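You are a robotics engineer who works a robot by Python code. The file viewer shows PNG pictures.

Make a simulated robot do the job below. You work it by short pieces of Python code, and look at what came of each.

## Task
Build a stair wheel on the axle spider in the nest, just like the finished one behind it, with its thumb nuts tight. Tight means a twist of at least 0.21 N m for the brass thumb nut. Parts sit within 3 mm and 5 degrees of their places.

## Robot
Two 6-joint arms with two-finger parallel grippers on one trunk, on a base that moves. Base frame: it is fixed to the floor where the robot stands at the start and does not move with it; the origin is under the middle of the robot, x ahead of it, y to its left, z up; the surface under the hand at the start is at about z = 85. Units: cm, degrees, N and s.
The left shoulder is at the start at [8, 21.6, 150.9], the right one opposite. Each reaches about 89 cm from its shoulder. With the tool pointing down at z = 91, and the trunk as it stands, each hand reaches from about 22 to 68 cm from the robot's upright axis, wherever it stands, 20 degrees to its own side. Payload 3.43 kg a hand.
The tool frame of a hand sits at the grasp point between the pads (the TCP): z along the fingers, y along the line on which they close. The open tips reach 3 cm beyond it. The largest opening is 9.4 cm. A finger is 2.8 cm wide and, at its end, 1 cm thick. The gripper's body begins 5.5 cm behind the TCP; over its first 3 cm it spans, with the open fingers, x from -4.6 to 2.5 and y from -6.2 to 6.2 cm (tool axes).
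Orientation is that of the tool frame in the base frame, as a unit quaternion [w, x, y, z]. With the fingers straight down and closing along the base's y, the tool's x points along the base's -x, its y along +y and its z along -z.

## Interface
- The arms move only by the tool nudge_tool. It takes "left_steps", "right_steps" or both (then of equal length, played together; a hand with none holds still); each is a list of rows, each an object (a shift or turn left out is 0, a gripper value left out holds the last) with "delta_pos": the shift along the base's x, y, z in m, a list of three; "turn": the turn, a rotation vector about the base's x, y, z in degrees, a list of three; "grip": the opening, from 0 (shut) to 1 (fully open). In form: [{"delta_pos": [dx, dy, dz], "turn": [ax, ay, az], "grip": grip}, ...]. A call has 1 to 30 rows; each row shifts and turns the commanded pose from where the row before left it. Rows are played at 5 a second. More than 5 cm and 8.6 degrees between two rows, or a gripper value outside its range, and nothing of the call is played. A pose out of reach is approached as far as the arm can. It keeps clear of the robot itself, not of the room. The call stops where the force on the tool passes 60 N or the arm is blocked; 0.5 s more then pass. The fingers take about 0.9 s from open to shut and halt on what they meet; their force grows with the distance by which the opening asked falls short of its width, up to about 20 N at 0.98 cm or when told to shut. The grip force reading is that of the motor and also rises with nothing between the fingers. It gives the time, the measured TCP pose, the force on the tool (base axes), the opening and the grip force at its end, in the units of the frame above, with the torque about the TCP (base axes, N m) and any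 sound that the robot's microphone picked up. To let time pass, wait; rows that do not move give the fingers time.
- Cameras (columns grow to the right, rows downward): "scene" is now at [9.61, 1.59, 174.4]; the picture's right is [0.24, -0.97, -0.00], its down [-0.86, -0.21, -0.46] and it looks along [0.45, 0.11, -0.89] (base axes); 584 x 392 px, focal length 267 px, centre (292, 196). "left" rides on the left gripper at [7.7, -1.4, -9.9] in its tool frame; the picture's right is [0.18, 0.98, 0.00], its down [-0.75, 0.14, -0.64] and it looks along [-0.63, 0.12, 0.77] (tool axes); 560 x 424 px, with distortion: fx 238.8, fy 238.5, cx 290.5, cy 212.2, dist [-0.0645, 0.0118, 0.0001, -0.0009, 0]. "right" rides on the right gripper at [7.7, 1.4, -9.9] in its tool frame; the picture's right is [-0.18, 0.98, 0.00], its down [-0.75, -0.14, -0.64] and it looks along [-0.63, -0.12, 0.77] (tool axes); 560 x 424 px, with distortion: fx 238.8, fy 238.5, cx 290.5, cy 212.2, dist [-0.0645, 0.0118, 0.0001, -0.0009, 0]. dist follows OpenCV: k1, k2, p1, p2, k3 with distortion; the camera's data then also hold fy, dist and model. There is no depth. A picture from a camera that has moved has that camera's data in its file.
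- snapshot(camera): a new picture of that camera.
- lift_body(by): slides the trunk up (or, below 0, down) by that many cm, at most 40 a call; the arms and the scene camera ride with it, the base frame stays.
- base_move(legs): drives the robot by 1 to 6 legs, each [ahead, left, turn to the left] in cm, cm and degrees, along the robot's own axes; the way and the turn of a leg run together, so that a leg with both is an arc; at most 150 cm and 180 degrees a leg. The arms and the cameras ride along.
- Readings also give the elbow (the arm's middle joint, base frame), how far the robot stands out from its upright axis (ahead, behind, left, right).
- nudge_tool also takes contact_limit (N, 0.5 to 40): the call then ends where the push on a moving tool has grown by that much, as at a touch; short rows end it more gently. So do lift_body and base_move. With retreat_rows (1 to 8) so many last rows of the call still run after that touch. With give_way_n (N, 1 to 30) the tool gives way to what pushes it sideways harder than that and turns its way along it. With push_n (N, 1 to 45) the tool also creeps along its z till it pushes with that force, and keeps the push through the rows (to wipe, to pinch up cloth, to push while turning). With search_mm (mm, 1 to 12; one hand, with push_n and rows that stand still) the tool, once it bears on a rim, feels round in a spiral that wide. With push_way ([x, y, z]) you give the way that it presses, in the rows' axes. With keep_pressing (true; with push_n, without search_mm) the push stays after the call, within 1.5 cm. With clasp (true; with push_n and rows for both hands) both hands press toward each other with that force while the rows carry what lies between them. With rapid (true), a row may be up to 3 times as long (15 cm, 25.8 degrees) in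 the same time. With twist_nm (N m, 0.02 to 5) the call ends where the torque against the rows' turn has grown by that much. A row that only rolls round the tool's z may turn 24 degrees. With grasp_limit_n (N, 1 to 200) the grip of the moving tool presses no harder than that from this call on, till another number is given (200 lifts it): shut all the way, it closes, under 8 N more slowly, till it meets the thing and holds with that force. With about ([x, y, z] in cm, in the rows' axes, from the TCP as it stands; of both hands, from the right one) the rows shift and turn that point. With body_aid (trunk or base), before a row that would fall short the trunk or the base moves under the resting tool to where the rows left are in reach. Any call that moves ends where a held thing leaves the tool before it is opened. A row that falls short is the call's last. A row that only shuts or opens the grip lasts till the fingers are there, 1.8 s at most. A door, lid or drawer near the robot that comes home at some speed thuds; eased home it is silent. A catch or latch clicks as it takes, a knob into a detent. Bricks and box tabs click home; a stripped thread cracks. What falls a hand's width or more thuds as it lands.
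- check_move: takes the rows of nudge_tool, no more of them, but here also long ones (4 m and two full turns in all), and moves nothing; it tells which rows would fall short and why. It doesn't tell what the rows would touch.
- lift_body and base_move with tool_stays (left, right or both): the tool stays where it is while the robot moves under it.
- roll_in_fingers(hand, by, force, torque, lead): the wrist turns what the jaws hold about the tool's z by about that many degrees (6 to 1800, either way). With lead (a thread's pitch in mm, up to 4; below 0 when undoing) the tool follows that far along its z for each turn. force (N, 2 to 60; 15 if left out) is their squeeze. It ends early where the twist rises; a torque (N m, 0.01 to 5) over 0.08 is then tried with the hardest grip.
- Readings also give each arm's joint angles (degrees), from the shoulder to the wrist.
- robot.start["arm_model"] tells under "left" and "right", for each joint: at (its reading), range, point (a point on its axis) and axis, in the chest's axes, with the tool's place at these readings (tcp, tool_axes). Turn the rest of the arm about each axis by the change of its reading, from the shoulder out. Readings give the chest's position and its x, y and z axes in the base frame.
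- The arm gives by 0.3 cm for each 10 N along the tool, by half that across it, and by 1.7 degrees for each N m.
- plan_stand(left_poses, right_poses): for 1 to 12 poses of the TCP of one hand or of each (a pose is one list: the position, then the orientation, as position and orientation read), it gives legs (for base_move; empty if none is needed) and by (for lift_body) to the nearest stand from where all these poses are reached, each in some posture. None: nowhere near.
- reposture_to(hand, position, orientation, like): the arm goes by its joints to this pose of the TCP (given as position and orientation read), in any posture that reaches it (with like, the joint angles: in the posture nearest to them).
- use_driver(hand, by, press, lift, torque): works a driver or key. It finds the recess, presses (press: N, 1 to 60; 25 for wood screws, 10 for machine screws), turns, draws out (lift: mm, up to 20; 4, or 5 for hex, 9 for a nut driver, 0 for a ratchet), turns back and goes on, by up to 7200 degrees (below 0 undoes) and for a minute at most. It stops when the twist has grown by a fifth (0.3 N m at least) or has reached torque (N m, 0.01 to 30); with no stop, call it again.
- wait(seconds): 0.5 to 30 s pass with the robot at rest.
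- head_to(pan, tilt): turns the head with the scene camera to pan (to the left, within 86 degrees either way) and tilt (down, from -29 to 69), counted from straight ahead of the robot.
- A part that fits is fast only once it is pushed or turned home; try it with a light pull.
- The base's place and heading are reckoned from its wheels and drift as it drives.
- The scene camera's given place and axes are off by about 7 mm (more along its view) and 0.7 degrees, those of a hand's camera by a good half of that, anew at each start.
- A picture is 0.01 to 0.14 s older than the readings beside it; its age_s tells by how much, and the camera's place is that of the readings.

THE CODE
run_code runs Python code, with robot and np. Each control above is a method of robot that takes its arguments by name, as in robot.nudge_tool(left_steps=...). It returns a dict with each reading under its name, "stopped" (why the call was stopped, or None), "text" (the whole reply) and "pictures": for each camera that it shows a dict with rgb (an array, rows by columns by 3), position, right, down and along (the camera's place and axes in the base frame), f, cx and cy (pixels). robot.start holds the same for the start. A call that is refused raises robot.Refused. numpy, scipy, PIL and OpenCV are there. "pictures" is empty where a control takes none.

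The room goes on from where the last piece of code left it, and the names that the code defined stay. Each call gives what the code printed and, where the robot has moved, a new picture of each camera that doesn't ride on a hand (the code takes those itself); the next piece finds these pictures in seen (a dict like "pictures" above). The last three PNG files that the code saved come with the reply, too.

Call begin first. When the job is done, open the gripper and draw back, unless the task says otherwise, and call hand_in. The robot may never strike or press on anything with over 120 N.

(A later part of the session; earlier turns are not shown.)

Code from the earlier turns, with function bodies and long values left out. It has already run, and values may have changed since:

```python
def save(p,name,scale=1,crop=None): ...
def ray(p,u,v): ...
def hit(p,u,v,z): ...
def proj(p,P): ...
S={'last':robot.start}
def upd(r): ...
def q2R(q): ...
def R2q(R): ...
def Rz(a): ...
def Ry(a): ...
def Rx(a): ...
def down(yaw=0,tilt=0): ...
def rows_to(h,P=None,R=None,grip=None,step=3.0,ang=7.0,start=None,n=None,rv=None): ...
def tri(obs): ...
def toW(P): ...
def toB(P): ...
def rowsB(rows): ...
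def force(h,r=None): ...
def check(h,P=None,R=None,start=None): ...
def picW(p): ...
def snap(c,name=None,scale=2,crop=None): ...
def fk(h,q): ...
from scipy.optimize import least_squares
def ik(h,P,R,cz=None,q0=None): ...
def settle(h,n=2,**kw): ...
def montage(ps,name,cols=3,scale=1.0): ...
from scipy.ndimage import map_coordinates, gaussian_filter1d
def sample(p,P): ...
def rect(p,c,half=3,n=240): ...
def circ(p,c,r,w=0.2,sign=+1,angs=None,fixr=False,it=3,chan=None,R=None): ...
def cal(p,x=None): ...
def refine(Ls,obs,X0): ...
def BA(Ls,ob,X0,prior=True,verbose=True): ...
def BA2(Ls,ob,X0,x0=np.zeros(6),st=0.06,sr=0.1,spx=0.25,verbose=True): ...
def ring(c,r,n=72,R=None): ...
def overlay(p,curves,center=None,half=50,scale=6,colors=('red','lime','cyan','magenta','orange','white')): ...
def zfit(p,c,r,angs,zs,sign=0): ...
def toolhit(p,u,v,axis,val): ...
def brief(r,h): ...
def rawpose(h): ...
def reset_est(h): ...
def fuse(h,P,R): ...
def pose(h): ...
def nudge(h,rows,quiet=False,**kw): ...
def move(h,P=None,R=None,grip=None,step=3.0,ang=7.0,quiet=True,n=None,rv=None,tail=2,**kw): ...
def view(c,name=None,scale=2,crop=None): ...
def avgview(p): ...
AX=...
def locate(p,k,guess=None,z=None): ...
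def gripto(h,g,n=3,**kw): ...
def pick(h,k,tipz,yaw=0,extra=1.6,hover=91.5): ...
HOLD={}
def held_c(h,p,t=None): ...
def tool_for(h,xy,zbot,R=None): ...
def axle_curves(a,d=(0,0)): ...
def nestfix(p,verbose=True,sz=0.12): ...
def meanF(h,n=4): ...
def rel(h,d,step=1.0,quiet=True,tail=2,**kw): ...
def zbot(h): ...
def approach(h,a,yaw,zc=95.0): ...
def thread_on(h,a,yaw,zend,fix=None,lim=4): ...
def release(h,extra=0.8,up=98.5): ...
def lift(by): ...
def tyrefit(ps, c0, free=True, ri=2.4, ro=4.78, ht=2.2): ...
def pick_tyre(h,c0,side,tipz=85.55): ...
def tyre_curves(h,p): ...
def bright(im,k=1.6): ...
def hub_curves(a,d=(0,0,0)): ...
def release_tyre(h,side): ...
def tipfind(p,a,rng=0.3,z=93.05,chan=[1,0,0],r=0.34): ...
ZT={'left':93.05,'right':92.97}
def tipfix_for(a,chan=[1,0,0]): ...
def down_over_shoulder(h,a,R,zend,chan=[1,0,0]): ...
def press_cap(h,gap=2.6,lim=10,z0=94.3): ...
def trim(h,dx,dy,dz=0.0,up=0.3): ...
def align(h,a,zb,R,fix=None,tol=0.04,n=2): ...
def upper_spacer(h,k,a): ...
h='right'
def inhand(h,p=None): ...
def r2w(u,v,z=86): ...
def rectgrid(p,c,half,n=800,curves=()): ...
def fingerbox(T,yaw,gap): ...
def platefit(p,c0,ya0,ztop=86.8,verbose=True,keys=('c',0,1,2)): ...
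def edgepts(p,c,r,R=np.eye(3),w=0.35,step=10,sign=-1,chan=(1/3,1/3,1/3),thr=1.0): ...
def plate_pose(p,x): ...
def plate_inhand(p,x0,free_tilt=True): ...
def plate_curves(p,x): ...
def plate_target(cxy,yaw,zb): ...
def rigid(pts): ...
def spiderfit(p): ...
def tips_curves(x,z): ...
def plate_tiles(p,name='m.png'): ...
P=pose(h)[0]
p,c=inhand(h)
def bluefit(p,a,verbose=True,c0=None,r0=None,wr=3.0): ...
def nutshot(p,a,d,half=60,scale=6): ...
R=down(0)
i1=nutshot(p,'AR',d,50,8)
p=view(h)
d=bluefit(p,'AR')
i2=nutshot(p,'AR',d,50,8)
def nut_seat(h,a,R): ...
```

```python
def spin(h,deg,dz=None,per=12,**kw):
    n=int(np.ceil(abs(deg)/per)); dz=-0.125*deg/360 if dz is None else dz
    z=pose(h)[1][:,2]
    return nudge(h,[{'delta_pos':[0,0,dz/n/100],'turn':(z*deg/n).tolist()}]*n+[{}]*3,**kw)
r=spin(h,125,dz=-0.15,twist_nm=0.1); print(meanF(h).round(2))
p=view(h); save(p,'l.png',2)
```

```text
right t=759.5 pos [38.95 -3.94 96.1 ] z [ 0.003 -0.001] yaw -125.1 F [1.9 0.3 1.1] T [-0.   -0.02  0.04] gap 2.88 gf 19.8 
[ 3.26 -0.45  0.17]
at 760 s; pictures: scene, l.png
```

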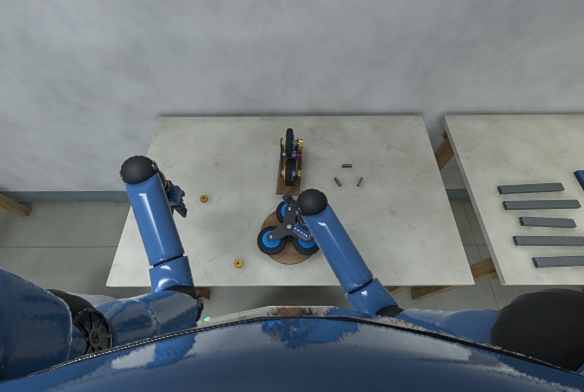

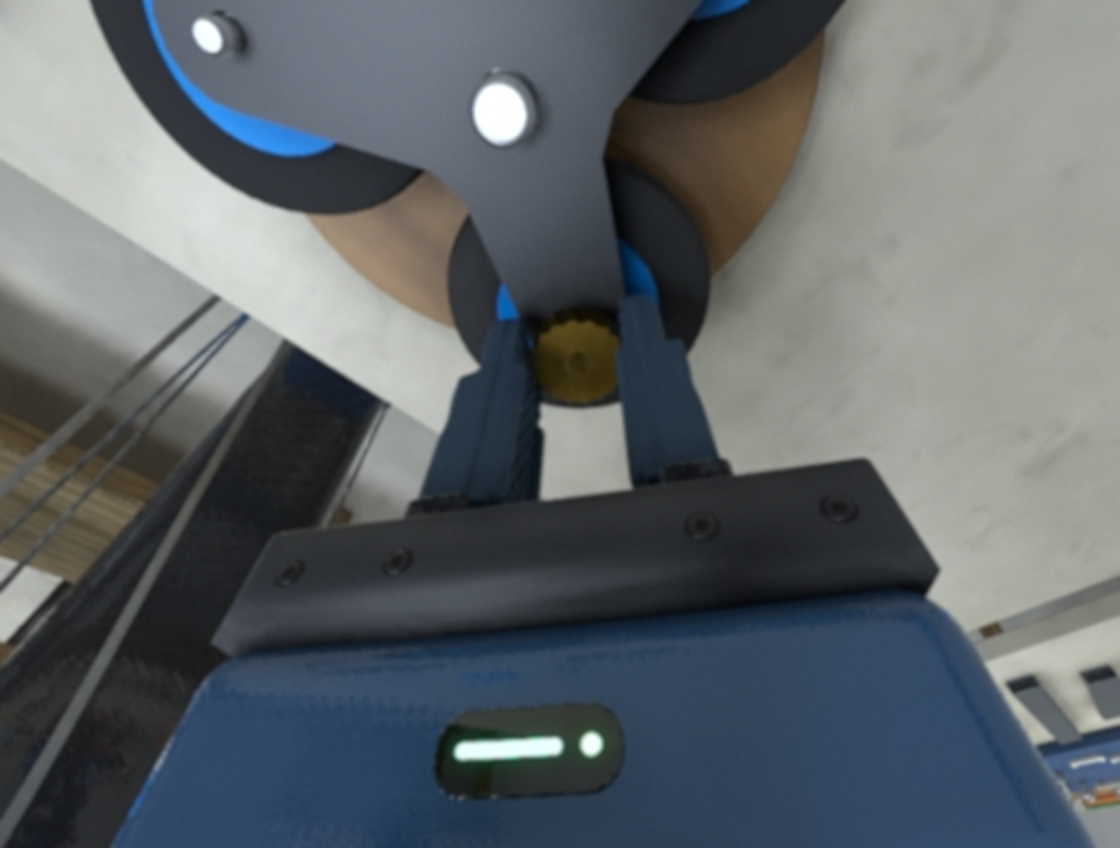

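```python
rel(h,[0.05,0,0.12],tail=3); print('pull',meanF(h).round(2))
rel(h,[0,0,-0.12],tail=3); print(meanF(h).round(2))
gripto(h,3.9/9.4); spin(h,-125,dz=0); 
p=view(h); d=bluefit(p,'AR'); c,r_,e=circ(p,np.r_[AX['AR']+d[:2],94.05],1.47,w=0.25,sign=-1,chan=[1,0,-1],angs=np.arange(-50,51,5),fixr=True); print(c-p['tp'],AX['AR']+d[:2]-p['tp'][:2])
nutshot(p,'AR',d).save('l.png')
err=AX['AR']+d[:2]-p['tp'][:2]+[0,-0.026]
if np.linalg.norm(err)>0.04: trim(h,*err)
def roll(h,by,**kw):
    r=upd(robot.roll_in_fingers(hand=h,by=by,**kw)); reset_est(h); brief(r,h); print('  ',r['stopped']); return r
r=roll(h,720,force=15,torque=0.3,lead=1.25)
```

```text
pull [ 2.49 -0.29 -2.05]
[2.13 1.73 0.09]
right t=768.3 pos [38.95 -3.94 96.15] z [ 0.008 -0.003] yaw -0.1 F [-1.2 -1.   1.1] T [-0.04  0.02 -0.04] gap 3.95 gf 0.1 
blue AR [-0.058 -0.097] r 2.923 n 57 res 0.013
[-0.00193329  0.01512537 -2.07628501] [-0.0085304  -0.01280658]
right t=815.1 pos [38.99 -3.99 95.97] z [ 0.012 -0.013] yaw -0.5 F [0.2 0.8 0.6] T [-0.01  0.02  0.01] gap 4.46 gf 0.1 
   >> {'fingers rolled': 720.0, 'strokes': 6}
   None
at 815 s; pictures: scene, l.png
```

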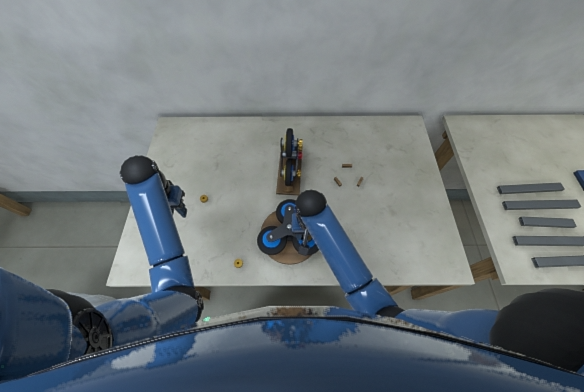

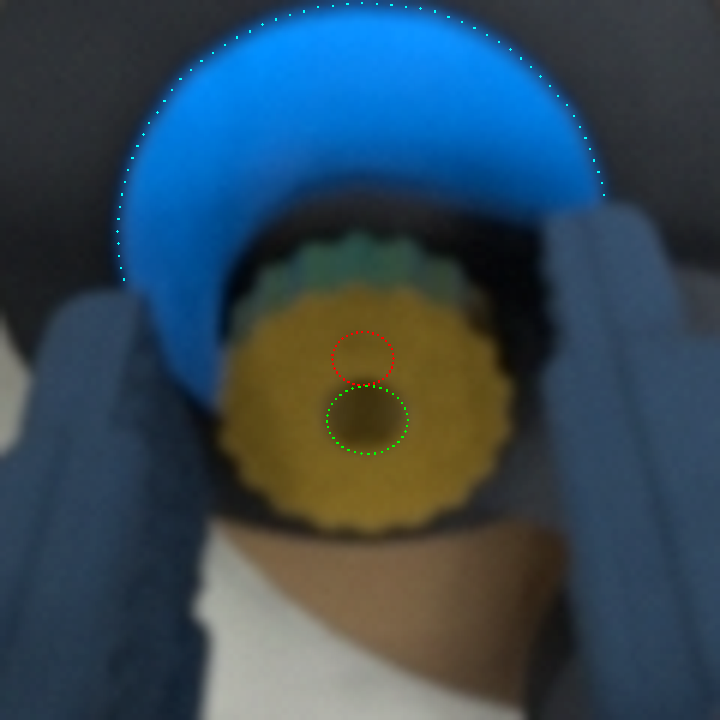

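```python
def nut_height(p,a,d,z0=93.8):
    ax=AX[a]+d[:2]
    c,r_,e=circ(p,np.r_[ax,z0],0.41,w=0.3,chan=[.5,.5,0],it=4); o,dd=ray(p,*proj(p,c)[0])
    s=((ax-o[:2])@dd[:2])/(dd[:2]@dd[:2]); X=o+dd*s
    return round(X[2],2),round(float(np.linalg.norm(X[:2]-ax)),2),round(r_,2),round(e,3)
def recentre(h,a,z=None,yaw=0):
    P=pose(h)[0]; z=P[2] if z is None else z
    move(h,[P[0],P[1],z],down(yaw),tail=3)
    p=view(h); d=bluefit(p,a); print('nut top',nut_height(p,a,d))
    err=AX[a]+d[:2]-p['tp'][:2]-(p['tR']@[0,{'right':0.026,'left':0.0}[h],0])[:2]; print('err',err.round(2))
    if np.linalg.norm(err)>0.04: trim(h,*err)
    return p,d
print('before',nut_height(p,'AR',d,94.1))
p,d=recentre(h,'AR'); nutshot(p,'AR',d).save('l.png')
r=roll(h,1080,force=15,torque=0.3,lead=1.25)
print(r['text'])
```

```text
before (np.float64(94.08), 0.02, np.float64(0.41), 0.012)
blue AR [ 0.021 -0.132] r 2.921 n 55 res 0.011
nut top (np.float64(93.85), 0.01, np.float64(0.41), 0.009)
err [ 0.06 -0.15]
right t=862.8 pos [38.95 -3.9  95.69] z [-0.004 -0.002] yaw -86.5 F [-0.1  0.4  0.2] T [-0.01  0.01  0.  ] gap 4.43 gf 0.1 STOP:the twist at the wrist rose to the torque asked for
   >> {'fingers rolled': 620.0, 'strokes': 6}
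   the twist at the wrist rose to the torque asked for
clock: 862.8
left_position: [65.26, 54.09, 102.91]
left_orientation: [0.001, 0.116, 0.993, 0.0]
left_wrist_force: [0.0, 0.6, -0.3]
left_mean force: [-0.15, 0.07, 0.11]
left_torque: [0.01, 0.0, 0.01]
left_finger_gap: 3.0
left_gripper_force: 0.0
left_joint angles: [21.6, 6.7, 0.0, 105.1, 0.0, -111.8, -21.2]
left_elbow: [34.68, 49.85, 115.11]
right_position: [50.99, 16.54, 95.69]
right_orientation: [-0.001, 0.768, 0.641, -0.002]
right_wrist_force: [0.0, 0.4, 0.2]
right_mean force: [-0.33, -0.05, 0.35]
right_torque: [-0.01, 0.01, 0.0]
right_finger_gap: 4.43
right_gripper_force: 0.1
right_joint angles: [-29.3, 0.2, 0.0, 99.6, 0.0, -100.0, 115.8]
right_elbow: [20.67, 8.06, 114.61]
trunk travel left (down, up): [-83.8, 0.2]
robot x, y, heading: [14.1, 29.63, -13.8]
stands out: [49.0, 39.9, 40.8, 34.2]
chest position: [14.08, 29.74, 150.67]
chest axes: [[0.9712, -0.2382, -0.0002], [0.2382, 0.9712, -0.0001], [0.0002, 0.0, 1.0]]
head pan, tilt: [-0.1, 62.1]
fingers rolled: 620.0
strokes: 6
stopped: the twist at the wrist rose to the torque asked for
at 863 s; pictures: scene, l.png
```

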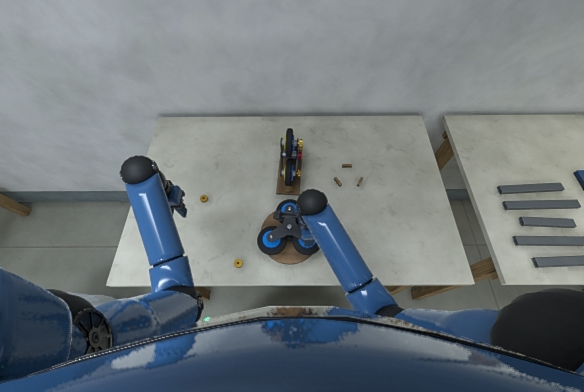

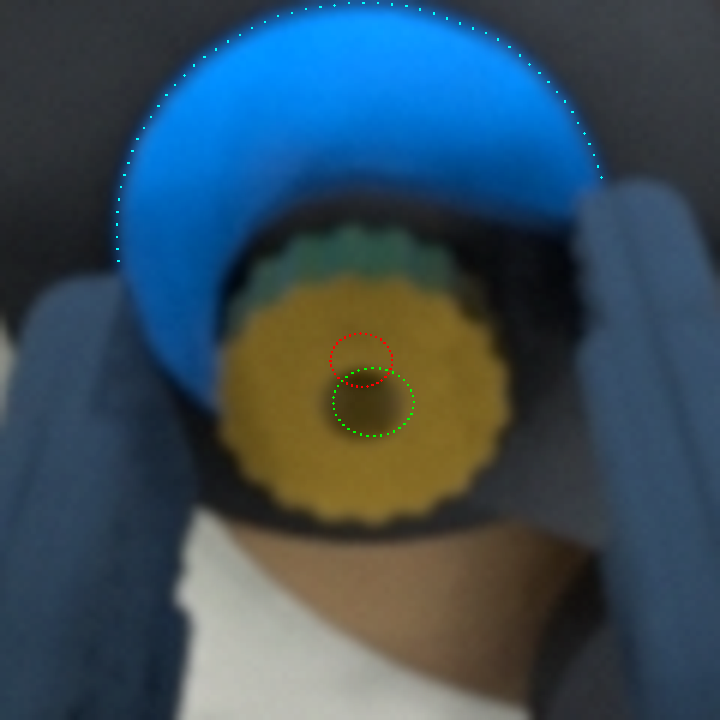

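```python
def verify_tight(h,target=0.30,maxdeg=40):
    T0=np.mean([force(h,nudge(h,[{}],quiet=True))[1][2] for i in range(5)])
    r=gripto(h,0,n=4); log=[]; tot=0
    while tot<maxdeg:
        spin(h,0.7,dz=0,quiet=True); tot+=0.7
        t=np.mean([force(h,nudge(h,[{}],quiet=True))[1][2] for i in range(2)])-T0; log.append(round(float(t),2))
        if t>=target: break
    t=np.mean([force(h,nudge(h,[{}],quiet=True))[1][2] for i in range(4)])-T0
    print('torque by step',log,'held',round(t,3),'turned',round(tot,1),'F',meanF(h).round(1),S['last'].get('heard'))
    gripto(h,4.4/9.4); return t
p,d=recentre(h,'AR'); nutshot(p,'AR',d).save('l.png')
verify_tight(h)
P=pose(h)[0]; move(h,[P[0],P[1],99.5],down(0),step=1.5)
```

```text
blue AR [-0.076 -0.106] r 2.916 n 54 res 0.01
nut top (np.float64(93.58), 0.01, np.float64(0.4), 0.009)
err [-0.03 -0.04]
torque by step [0.11, 0.09, 0.09, 0.12, 0.09, 0.14, 0.11, 0.12, 0.1, 0.13, 0.12, 0.11, 0.1, 0.08, 0.16, 0.1, 0.17, 0.1, 0.09, 0.1, 0.1, 0.12, 0.08, 0.11, 0.11, 0.09, 0.11, 0.12, 0.13, 0.08, 0.1, 0.13, 0.11, 0.1, 0.11, 0.1, 0.11, 0.09, 0.05, 0.1, 0.08, 0.1, 0.12, 0.09, 0.08, 0.11, 0.08, 0.13, 0.1, 0.09, 0.1, 0.07, 0.09, 0.08, 0.07, 0.05, 0.06, 0.06] held 0.045 turned 40.6 F [-0.5 -0.6 -0.3] None
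at 965 s; pictures: scene, l.png
```

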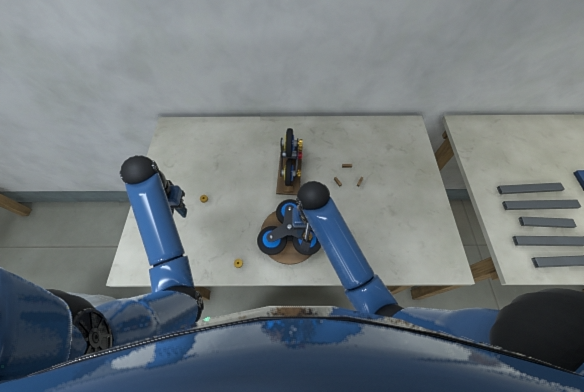

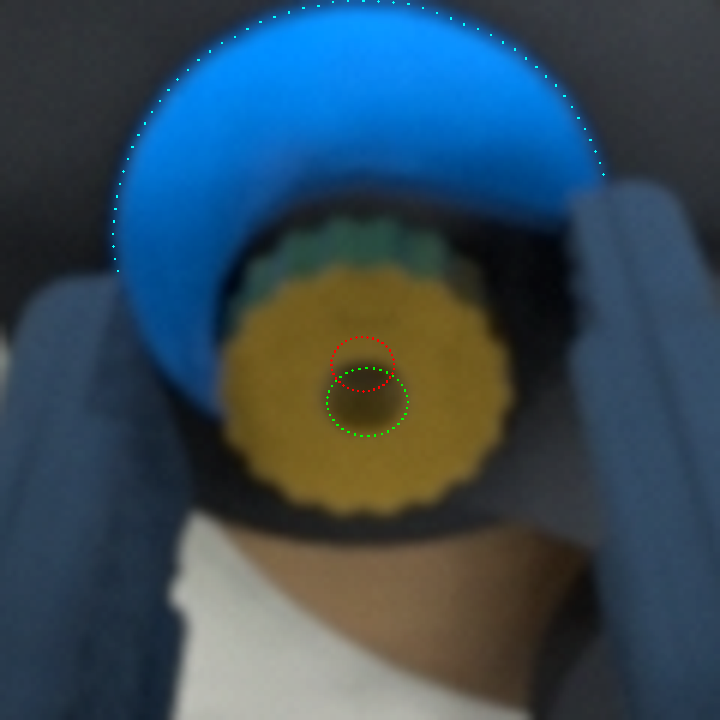

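```python
pb_,db_=p,d
move(h,[P[0],P[1],95.7],down(0),step=1.5,tail=3)
pa_,da_=recentre(h,'AR')
def knurl(p,a,d,z=93.6,angs=(-55,55)):
    c,r_,e=circ(p,np.r_[AX[a]+d[:2],z],0.41,w=0.25,chan=[.5,.5,0],it=3)
    yaw=np.degrees(np.arctan2(-p['tR'][0,1],p['tR'][1,1]))
    A=np.radians(np.arange(*angs,1.0)+yaw); rr=np.linspace(1.38,1.55,6)
    s=sample(p,np.stack([c[0]+np.cos(A)[:,None]*rr,c[1]+np.sin(A)[:,None]*rr,np.full((len(A),6),z)],-1)); v=(s[...,0]-s[...,2]*0.5).mean(1); v=v-gaussian_filter1d(v,12)
    return {n:(round(float(abs((v*np.exp(1j*n*A)).mean())),2),round(float(np.degrees(np.angle((v*np.exp(1j*n*A)).mean()))/n),1)) for n in(18,20,22,24)},c
k1,c1=knurl(pb_,'AR',db_); k2,c2=knurl(pa_,'AR',da_); print(k1,k2)
montage([bright(rect(pb_,c1,2.2,600)),bright(rect(pa_,c2,2.2,600))],'m.png',cols=2)
r=gripto(h,0,n=5); brief(r,h); gripto(h,4.4/9.4)
```

```text
blue AR [-0.021 -0.135] r 2.918 n 55 res 0.009
nut top (np.float64(93.6), 0.01, np.float64(0.4), 0.01)
err [-0.1  -0.05]
{18: (3.12, -1.3), 20: (1.48, -1.4), 22: (0.35, 6.8), 24: (0.21, 5.6)} {18: (3.09, -1.5), 20: (1.42, -2.0), 22: (0.46, 6.4), 24: (0.18, 4.2)}
right t=970.6 pos [39.   -4.   95.64] z [-0.005  0.005] yaw -0.1 F [-1.7  0.2 -1. ] T [ 0.01 -0.04  0.  ] gap 2.91 gf 19.8
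at 972 s; pictures: scene, m.png
```

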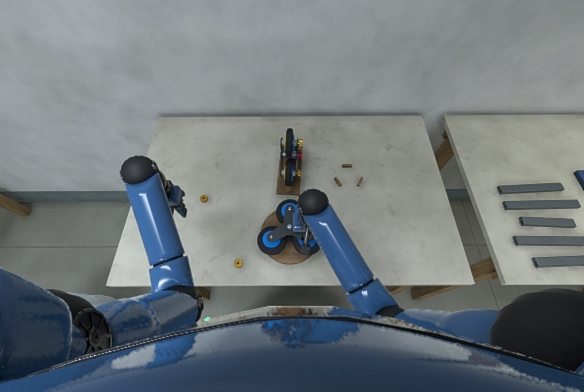

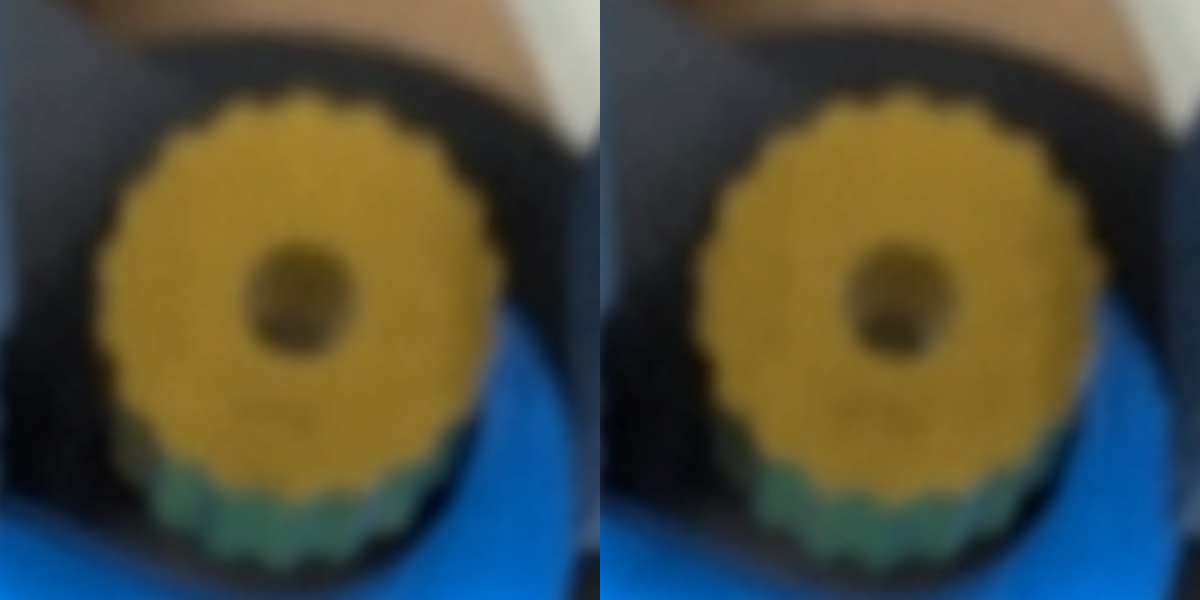

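```python
r=gripto(h,0,n=5); brief(r,h)
z=pose(h)[1][:,2]
r=nudge(h,[{'turn':(z*2.5).tolist()}]*4,twist_nm=0.35)
for i in range(4): print(force(h,nudge(h,[{}],quiet=True))[1].round(2))
gripto(h,4.4/9.4)
pa2,da2=recentre(h,'AR'); k3,c3=knurl(pa2,'AR',da2); print(k3)
```

```text
right t=974.4 pos [38.88 -3.96 95.75] z [-0.005  0.005] yaw -0.1 F [-0.1 -0.4  4.4] T [-0.01  0.05  0.01] gap 2.92 gf 19.5 
right t=975.9 pos [38.92 -3.96 95.72] z [-0.     0.002] yaw -9.5 F [ 0.1 -0.9  1.2] T [-0.   -0.03  0.11] gap 2.92 gf 20.0 
[-0.06  0.02  0.1 ]
[-0.03  0.    0.13]
[-0.08  0.    0.08]
[0.01 0.01 0.05]
blue AR [-0.039 -0.093] r 2.918 n 53 res 0.013
nut top (np.float64(93.61), 0.01, np.float64(0.4), 0.009)
err [ 0.02 -0.03]
{18: (3.17, -1.4), 20: (1.49, -1.7), 22: (0.3, 7.2), 24: (0.12, 6.3)}
at 980 s; pictures: scene
```

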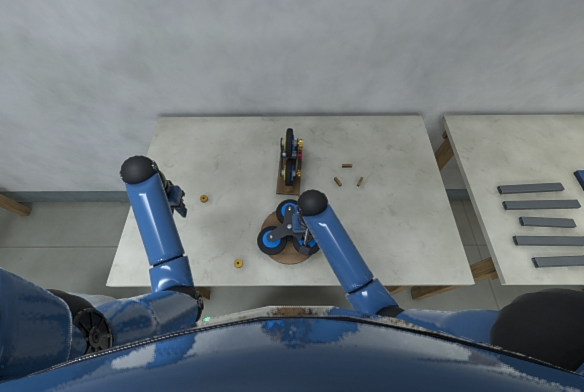

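```python
def probe(h,a,tw,per=4,n=8):
    gripto(h,0,n=4); z=pose(h)[1][:,2]
    r=nudge(h,[{'turn':(z*per).tolist()}]*n,twist_nm=tw,quiet=True)
    if not r['stopped']: print('no stop at',tw); brief(r,h)
    else: print(r['stopped'][:200])
    gripto(h,4.4/9.4)
    p,d=recentre(h,a); k,c=knurl(p,a,d); print('tw',tw,'knurl',k[18]); return bool(r['stopped'])
for tw in (0.15,0.22,0.28):
    if not probe(h,'AR',tw): break
```

```text
right t=982.5 pos [39.04 -4.02 95.54] z [-0.002  0.002] yaw -2.4 F [ 1.4 -0.7  0.4] T [ 0.05 -0.03 -0.12] gap 2.91 gf 20.1 STOP:stopped in row 2 (right hand): the torque grew by the amount asked; the commanded pose is 
stopped in row 2 (right hand): the torque grew by the amount asked; the commanded pose is now the measured one
blue AR [-0.032 -0.104] r 2.915 n 53 res 0.01
nut top (np.float64(93.58), 0.01, np.float64(0.4), 0.008)
err [-0.02 -0.02]
tw 0.15 knurl (3.15, -1.4)
right t=988.7 pos [39.07 -4.05 95.49] z [-0.006  0.   ] yaw -16.6 F [-1.3 -1.1  1.6] T [-0.03 -0.02 -0.15] gap 2.85 gf 19.9 STOP:stopped in row 6 (right hand): the torque grew by the amount asked; the commanded pose is 
stopped in row 6 (right hand): the torque grew by the amount asked; the commanded pose is now the measured one
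blue AR [-0.007 -0.091] r 2.915 n 53 res 0.009
nut top (np.float64(93.59), 0.0, np.float64(0.4), 0.007)
err [-0.04 -0.04]
tw 0.22 knurl (3.3, -1.4)
right t=996.4 pos [38.99 -4.03 95.51] z [-0.002  0.002] yaw -17.8 F [0.  0.4 0.5] T [ 0.    0.02 -0.1 ] gap 2.85 gf 19.9 STOP:stopped in row 6 (right hand): the torque grew by the amount asked; the commanded pose is 
stopped in row 6 (right hand): the torque grew by the amount asked; the commanded pose is now the measured one
blue AR [-0.05 -0.15] r 2.916 n 53 res 0.01
nut top (np.float64(93.58), 0.01, np.float64(0.4), 0.014)
err [-0.04 -0.05]
tw 0.28 knurl (3.3, -1.8)
at 1001 s; pictures: scene
```

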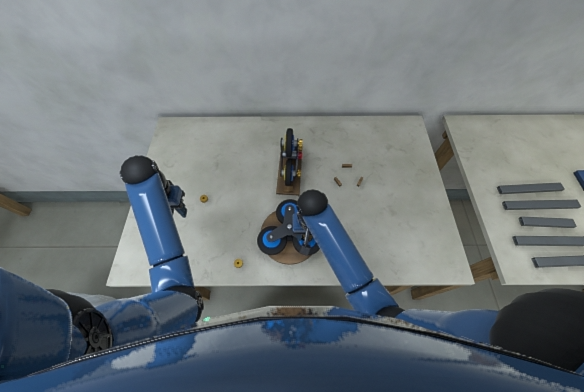

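```python
r=roll(h,60,force=20,torque=0.33,lead=1.25)
p,d=recentre(h,'AR',z=95.7); print(knurl(p,'AR',d)[0][18])
P=pose(h)[0]; move(h,[P[0],P[1],99.5],down(0),step=1.5)
move(h,[38,-32,99.5])
h='left'
move(h,[34,24,96],down(0))
p=pick(h,'nut3',85.5); p,c=inhand(h,p)
R=down(0); rel(h,[0,0,9.5])
move(h,tool_for(h,AX['AL']+[2.2,0],95.5,R),R); move(h,tool_for(h,AX['AL']+[2.2,0],93.5,R),R,tail=4); p=view(h); d=bluefit(p,'AL'); bluefit(p,'AL',wr=0.01); nutshot(p,'AL',d,50,8).save('l.png')
```

```text
right t=1012.6 pos [38.84 -4.01 95.41] z [-0.004  0.002] yaw -20.2 F [0.1 0.3 0. ] T [0.01 0.   0.01] gap 4.53 gf 0.1 STOP:the twist at the wrist rose to the torque asked for
   >> {'fingers rolled': 17.0, 'strokes': 2}
   the twist at the wrist rose to the torque asked for
blue AR [-0.111 -0.157] r 2.914 n 55 res 0.009
nut top (np.float64(93.57), 0.0, np.float64(0.4), 0.009)
err [-0.03 -0.05]
(3.73, -3.6)
found [32.1  18.98 86.4 ] 0.418 0.008
low [32.11 18.97 86.4 ] 0.419 0.004 tool [32.09 18.94 88.49]
left t=1025.8 pos [32.11 18.96 88.53] z [ 0.002 -0.002] yaw 0.0 F [ 0.3 -1.2  0. ] T [-0.02 -0.03  0.02] gap 2.87 gf 19.3 
in hand [-0.037  0.009  2.103] 0.416 0.006
blue AL [-0.061  0.007] r 2.91 n 76 res 0.005
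blue AL [-0.061  0.007] r 2.911 n 76 res 0.005
at 1031 s; pictures: scene, l.png
```

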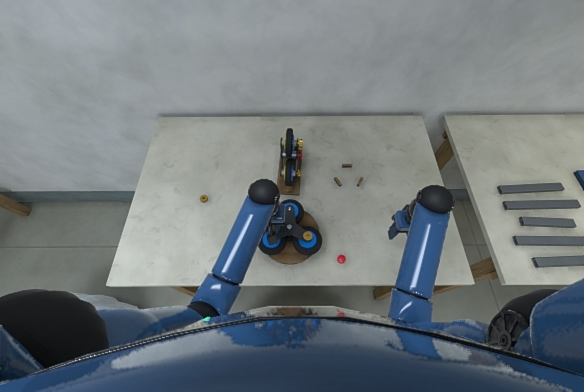

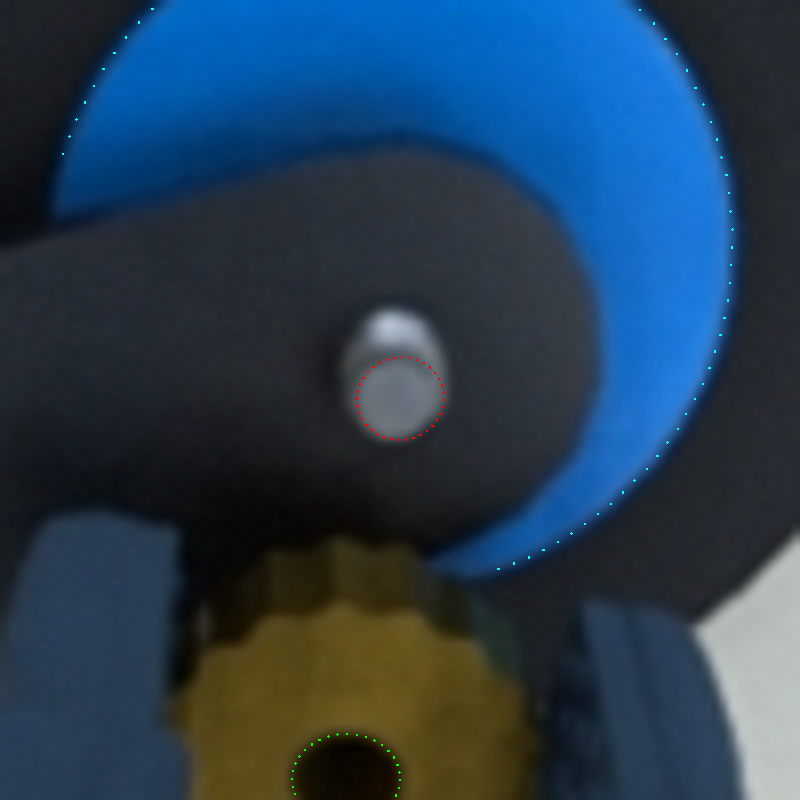

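```python
AX['AL']=AX['AL']+d[:2]
HOLD[h]['t'][1]+=0.03
nut_seat(h,'AL',R)
print([ (k,v) for k,v in S['last'].items() if 'allow' in k])
```

```text
blue AL [0.052 0.013] r 2.913 n 57 res 0.013
  err [ 0.046 -0.026]
blue AL [-0.03  -0.065] r 2.91 n 57 res 0.008
  err [-0.04  -0.033]
blue AL [ 0.019 -0.016] r 2.912 n 57 res 0.012
  err [ 0.039 -0.019]
left t=1040.4 pos [38.96  7.77 96.23] z [-0.004  0.002] yaw 0.0 F [-0.7 -0.2 -2. ] T [-0.   -0.02  0.01] gap 2.87 gf 20.3 STOP:stopped in row 10 (left hand): the force on the tool changed by as much as was asked; the 
zbot 92.72717483501019 [-0.41 -0.11 -2.05]
blue AL [-0.007  0.043] r 2.914 n 54 res 0.013
err [0.00038803 0.03903959]
[("left joints allow a turn about the tool's z of", [190.0, -140.0])]
at 1041 s; pictures: scene, m.png
```

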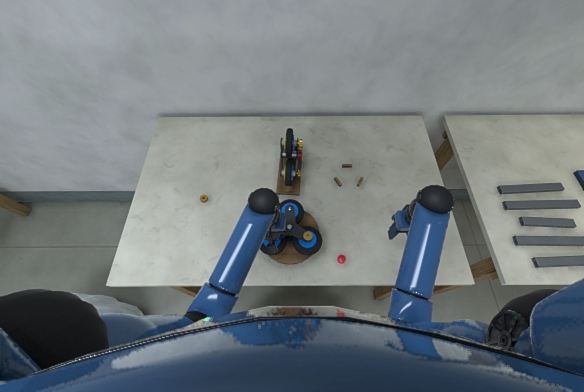

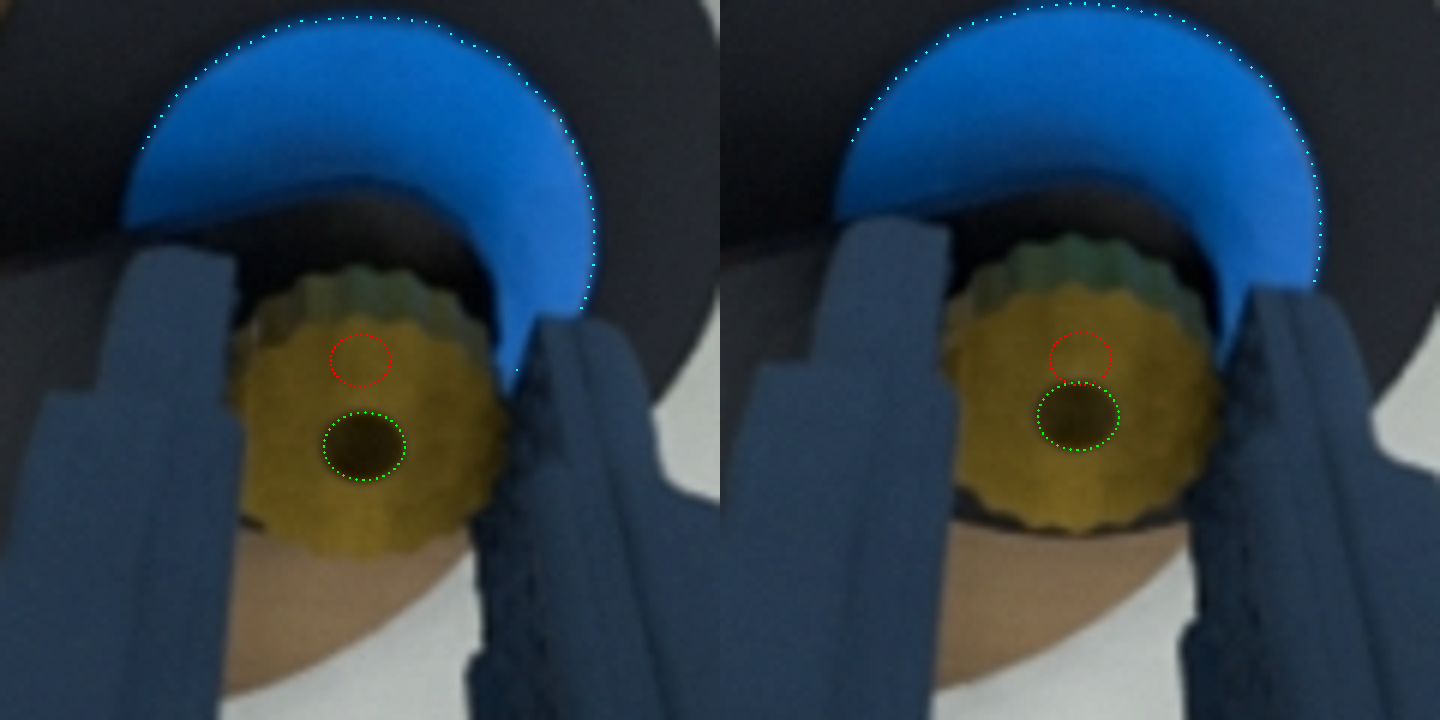

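```python
def run_down(h,a):
    r=spin(h,125,dz=-0.15,twist_nm=0.1); print(meanF(h).round(2)); assert not r['stopped']
    gripto(h,3.9/9.4); spin(h,-125,dz=0,quiet=True)
    p,d=recentre(h,a)
    r=roll(h,720,force=15,torque=0.3,lead=1.25)
    p,d=recentre(h,a)
    if not r['stopped']:
        r=roll(h,1080,force=15,torque=0.3,lead=1.25)
        p,d=recentre(h,a,z=95.7)
    print('knurl',knurl(p,a,d)[0][18]); nutshot(p,a,d).save('l.png')
    return r
r=run_down(h,'AL')
```

```text
left t=1044.2 pos [38.95  7.76 96.19] z [-0.005  0.004] yaw -125.1 F [-0.1 -0.8  0.4] T [ 0.01  0.05 -0.01] gap 2.87 gf 20.3 
[-0.15  0.57  0.53]
blue AL [-0.009  0.021] r 2.909 n 57 res 0.011
nut top (np.float64(94.08), 0.06, np.float64(0.43), 0.007)
err [0.05 0.08]
left t=1097.9 pos [39.04  7.62 96.03] z [-0.001  0.008] yaw -0.3 F [0.9 0.4 0.5] T [ 0.    0.   -0.05] gap 4.47 gf 0.0 
   >> {'fingers rolled': 720.0, 'strokes': 6}
   None
blue AL [0.009 0.024] r 2.913 n 61 res 0.013
nut top (np.float64(93.88), 0.08, np.float64(0.42), 0.006)
err [-0.05  0.08]
left t=1146.3 pos [39.03  7.77 95.63] z [-0.002 -0.003] yaw -82.3 F [ 0.2  0.5 -1.2] T [-0.01 -0.    0.01] gap 4.46 gf 0.0 STOP:it turns too hard, or the strokes slip, at about 0.28 N m
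   >> {'fingers rolled': 611.0, 'strokes': 6}
   it turns too hard, or the strokes slip, at about 0.28 N m
blue AL [0.032 0.089] r 2.911 n 58 res 0.013
nut top (np.float64(93.63), 0.06, np.float64(0.41), 0.006)
err [0.02 0.13]
knurl (4.35, -4.7)
at 1151 s; pictures: scene, l.png
```

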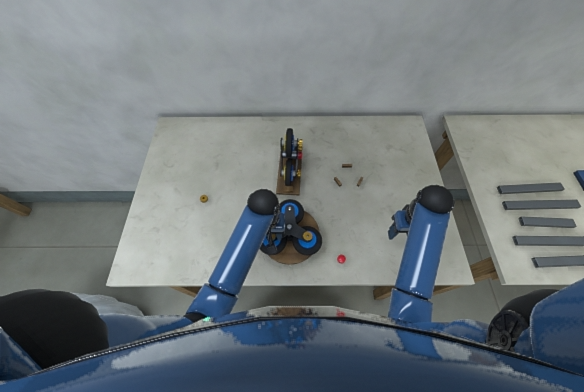

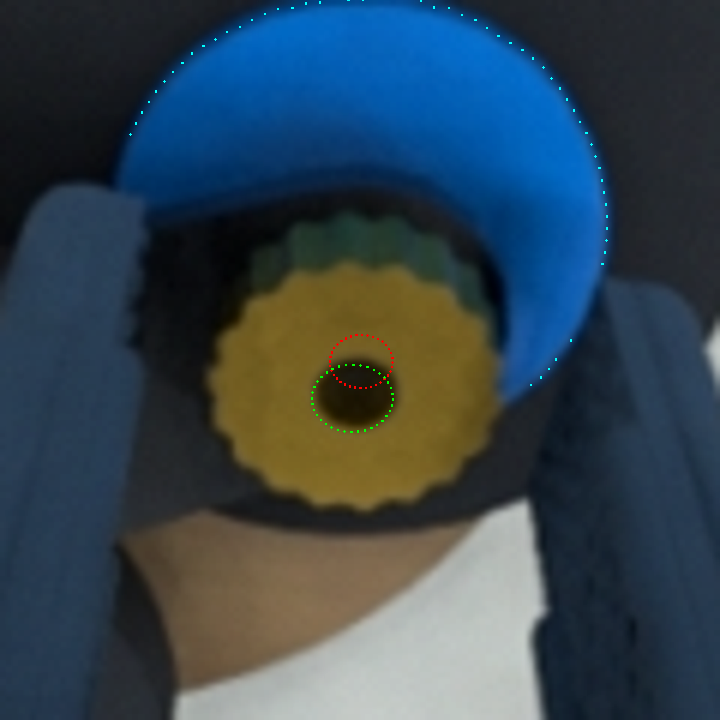

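```python
trim(h,0,-0.05)
for i in range(2):
    r=roll(h,60,force=20,torque=0.33,lead=1.25)
    p,d=recentre(h,'AL',z=95.65); print(knurl(p,'AL',d)[0][18])
    if 'rose' in (r['stopped'] or ''): break
```

```text
left t=1165.0 pos [38.93  7.81 95.79] z [-0.004  0.001] yaw -31.2 F [ 0.2 -0.7 -0.5] T [-0.02  0.01  0.  ] gap 4.54 gf 0.1 STOP:the twist at the wrist rose to the torque asked for
   >> {'fingers rolled': 21.0, 'strokes': 2}
   the twist at the wrist rose to the torque asked for
blue AL [0.066 0.017] r 2.913 n 58 res 0.011
nut top (np.float64(93.67), 0.06, np.float64(0.41), 0.006)
err [0.1  0.04]
(4.47, 4.1)
at 1168 s; pictures: scene
```

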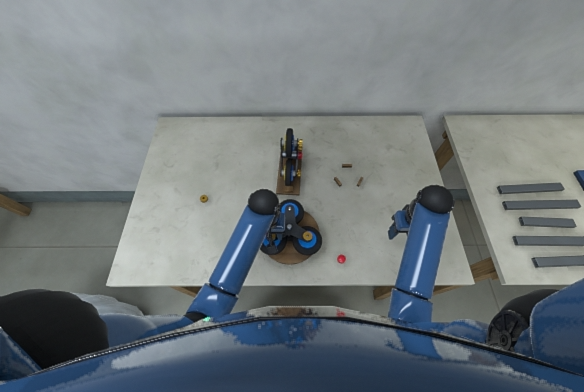

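```python
r=roll(h,60,force=20,torque=0.33,lead=1.25)
p,d=recentre(h,'AL',z=95.65); print(knurl(p,'AL',d)[0][18])
P=pose(h)[0]; move(h,[P[0],P[1],99.5],down(0),step=1.5)
move(h,[52,30,98],down(0))
print(ik('left',[56.5,34.3,88.5],down()))
p=pick(h,'nut2',85.5); p,c=inhand(h,p)
R=down(0); move(h,[54,30,99])
move(h,tool_for(h,AX['AF']+[2.2,0],95.5,R),R); move(h,tool_for(h,AX['AF']+[2.2,0],93.5,R),R,tail=4); p=view(h); d=bluefit(p,'AF'); bluefit(p,'AF',wr=0.01); nutshot(p,'AF',d,60,8).save('l.png')
```

```text
left t=1178.4 pos [39.11  7.82 95.61] z [-0.004 -0.   ] yaw -6.8 F [-0.6  0.3  0.8] T [-0.04 -0.01  0.  ] gap 4.45 gf 0.1 STOP:the twist at the wrist rose to the torque asked for
   >> {'fingers rolled': 1.0, 'strokes': 2}
   the twist at the wrist rose to the torque asked for
blue AL [0.052 0.024] r 2.909 n 59 res 0.012
nut top (np.float64(93.62), 0.05, np.float64(0.41), 0.005)
err [-0.05  0.07]
(4.63, -1.0)
(np.True_, array([ 15.,  28.,   0.,  48.,   0., -76., -15.]), 0.0)
found [56.41 34.33 86.4 ] 0.422 0.006
low [56.48 34.33 86.4 ] 0.42 0.005 tool [56.46 34.31 88.51]
left t=1189.6 pos [56.41 34.3  88.43] z [ 0.002 -0.004] yaw -0.2 F [-0.2 -0.5 -0.4] T [0. 0. 0.] gap 2.91 gf 19.5 
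in hand [-0.051  0.01   2.113] 0.419 0.005
blue AF [-0.007  0.024] r 2.919 n 49 res 0.005
blue AF [-0.011  0.023] r 2.922 n 49 res 0.003
at 1195 s; pictures: scene, l.png
```

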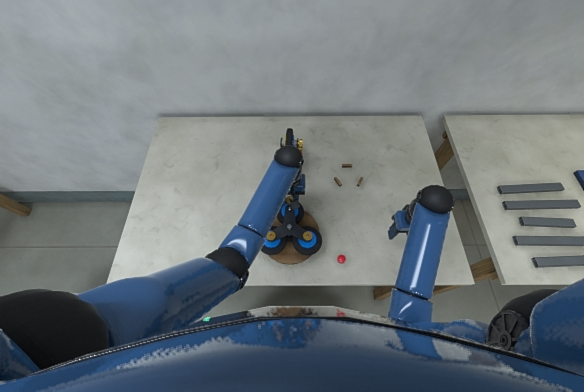

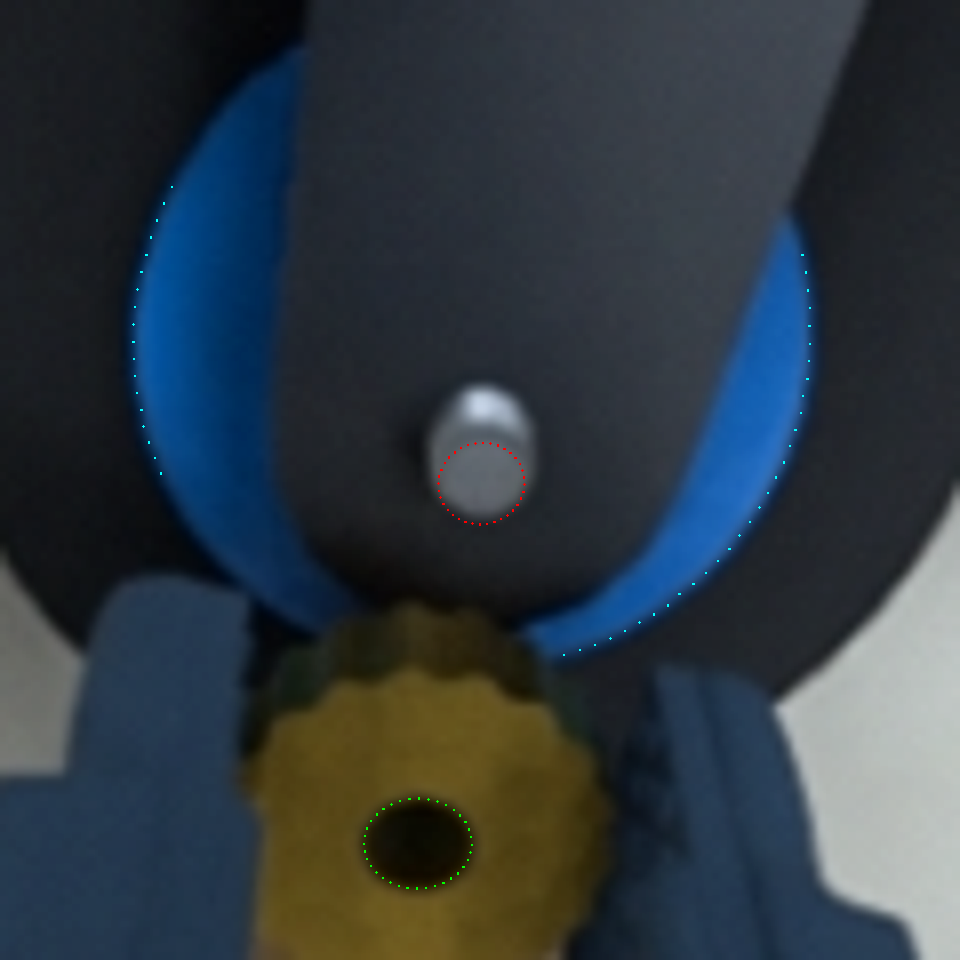

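```python
AX['AF']=AX['AF']+d[:2]
R=down(80); print(ik('left',[49.2,1.9,97],R))
move(h,tool_for(h,AX['AF'],95,R),R,tail=3)
move(h,tool_for(h,AX['AF']+(Rz(80)@[2.2,0,0])[:2],93.6,R),R,tail=4); p=view(h); d=bluefit(p,'AF'); nutshot(p,'AF',d,50,8).save('l.png')
AX['AF']=AX['AF']+d[:2]
nut_seat(h,'AF',R)
```

```text
(np.True_, array([-25.,  16.,   0.,  81.,   0., -98., 105.]), 0.0)
blue AF [-0.042  0.017] r 2.906 n 40 res 0.008
no fix
left t=1203.2 pos [49.27  1.7  96.46] z [-0.007  0.001] yaw 80.1 F [-1.   0.3 -0.4] T [ 0.01  0.   -0.01] gap 2.91 gf 20.1 STOP:stopped in row 8 (left hand): the force on the tool changed by as much as was asked; the c
zbot 92.94704812050527 [ 0.2   0.01 -0.67]
Traceback (most recent call last):
  File "code86", line 7, in <module>
    nut_seat(h,'AF',R)
    ~~~~~~~~^^^^^^^^^^
  File "code73", line 7, in nut_seat
    p=view(h); d=bluefit(p,a); print('err',(tool_for(h,AX[a]+d[:2],93,R)-pose(h)[0])[:2]); i2=nutshot(p,a,d)
                                                             ~^^^^
TypeError: 'NoneType' object is not subscriptable
at 1204 s; pictures: scene, l.png
```

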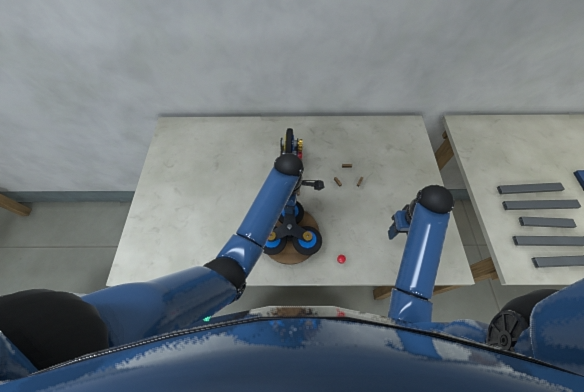

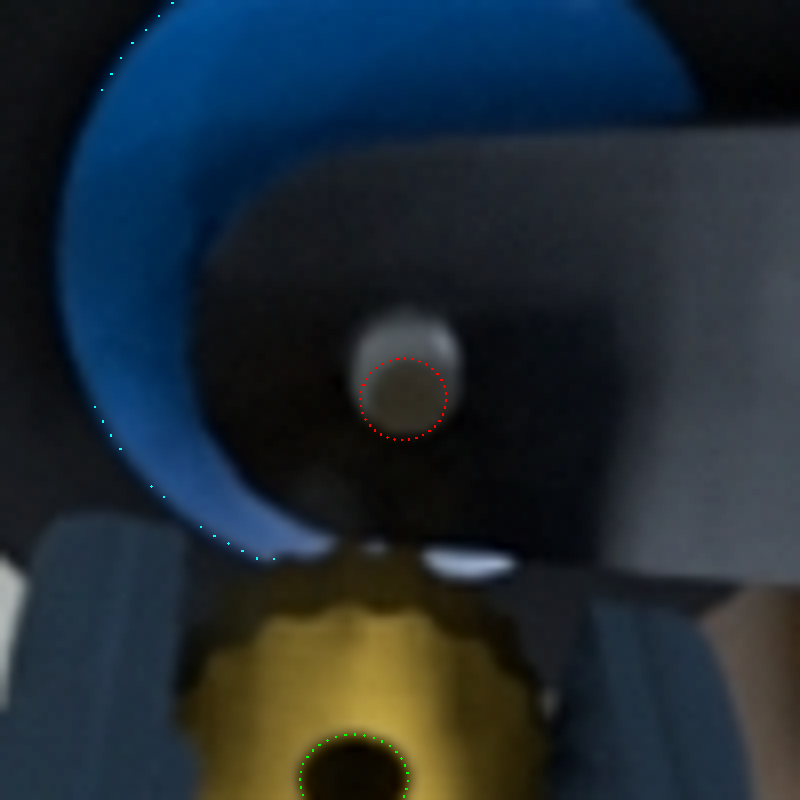

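```python
import inspect
def bluefit(p,a,verbose=True,c0=None,r0=None,wr=3.0):
    c0=AX[a] if c0 is None else c0; r0=r0 or 2.91
    A=np.radians(np.arange(0,360,3)); rr=np.linspace(r0-0.8,r0+0.8,81)
    P=np.stack([c0[0]+np.cos(A)[:,None]*rr,c0[1]+np.sin(A)[:,None]*rr,np.full((len(A),81),90.55)],-1)
    s=sample(p,P); g=-gaussian_filter1d(s[...,2],2.0,axis=1,order=1,mode='nearest'); j=g.argmax(1); D=[]; Q0=[]
    for i in range(len(A)):
        if not 15<j[i]<65: continue
        ins=s[i,j[i]-13]; out=s[i,j[i]+15]
        den=g[i,j[i]-1]-2*g[i,j[i]]+g[i,j[i]+1]; dj=0.5*(g[i,j[i]-1]-g[i,j[i]+1])/den if den<0 else 0
        Pe=P[i,j[i]]+dj*(P[i,1]-P[i,0]); uv=proj(p,Pe)[0]
        if ins[2]-ins[0]>45 and ins[2]>out[2]*1.8 and out[2]-out[0]<18 and out.max()<85 and 4<uv[1]<420 and 4<uv[0]<555: D.append(ray(p,*uv)); Q0.append(Pe)
    S['bluepts']=np.array(Q0)
    if len(D)<12: return None
    Oo=np.array([d[0] for d in D]); Dd=np.array([d[1] for d in D])
    def f(x):
        zs=np.array([90.3,90.47,90.65]); Q=Oo[:,None,:]+Dd[:,None,:]*((zs[None,:]-Oo[:,2:3])/Dd[:,2:3])[:,:,None]
        return np.r_[np.linalg.norm(Q[...,:2]-x[:2],axis=2).min(1)-x[2],(x[2]-r0)*wr*np.ones(3)]
    s_=least_squares(f,[c0[0],c0[1],r0],loss='soft_l1',f_scale=0.02)
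    if verbose: print('blue',a,(s_.x[:2]-AX[a]).round(3),'r',s_.x[2].round(3),'n',len(D),'res',np.median(abs(s_.fun)).round(3))
    return np.r_[s_.x[:2]-AX[a],0]
p=view(h); d=bluefit(p,'AF'); print('err',(tool_for(h,AX['AF']+d[:2],93,R)-pose(h)[0])[:2])
r=rel(h,[0,0,0.45],step=0.1,contact_limit=4,quiet=False)
if not r['stopped']: nut_seat(h,'AF',R)
```

```text
blue AF [ 0.052 -0.095] r 2.919 n 45 res 0.03
err [-0.05398023  0.06880442]
left t=1205.6 pos [49.27  1.75 96.95] z [-0.007  0.001] yaw 80.1 F [ 0.3  0.5 -1. ] T [-0.   -0.04  0.02] gap 2.91 gf 19.5 
blue AF [ 0.024 -0.06 ] r 2.923 n 49 res 0.024
  err [ 0.02  -0.007]
left t=1208.8 pos [49.1   1.95 96.51] z [0.003 0.003] yaw 80.0 F [-0.2  0.5  0.9] T [ 0.   -0.01 -0.03] gap 2.91 gf 20.3 STOP:stopped in row 6 (left hand): the force on the tool changed by as much as was asked; the c
zbot 92.99706406659014 [ 0.1  -0.17  0.52]
blue AF [ 0.032 -0.066] r 2.917 n 45 res 0.024
err [-0.01001998 -0.05306825]
at 1210 s; pictures: scene, m.png
```

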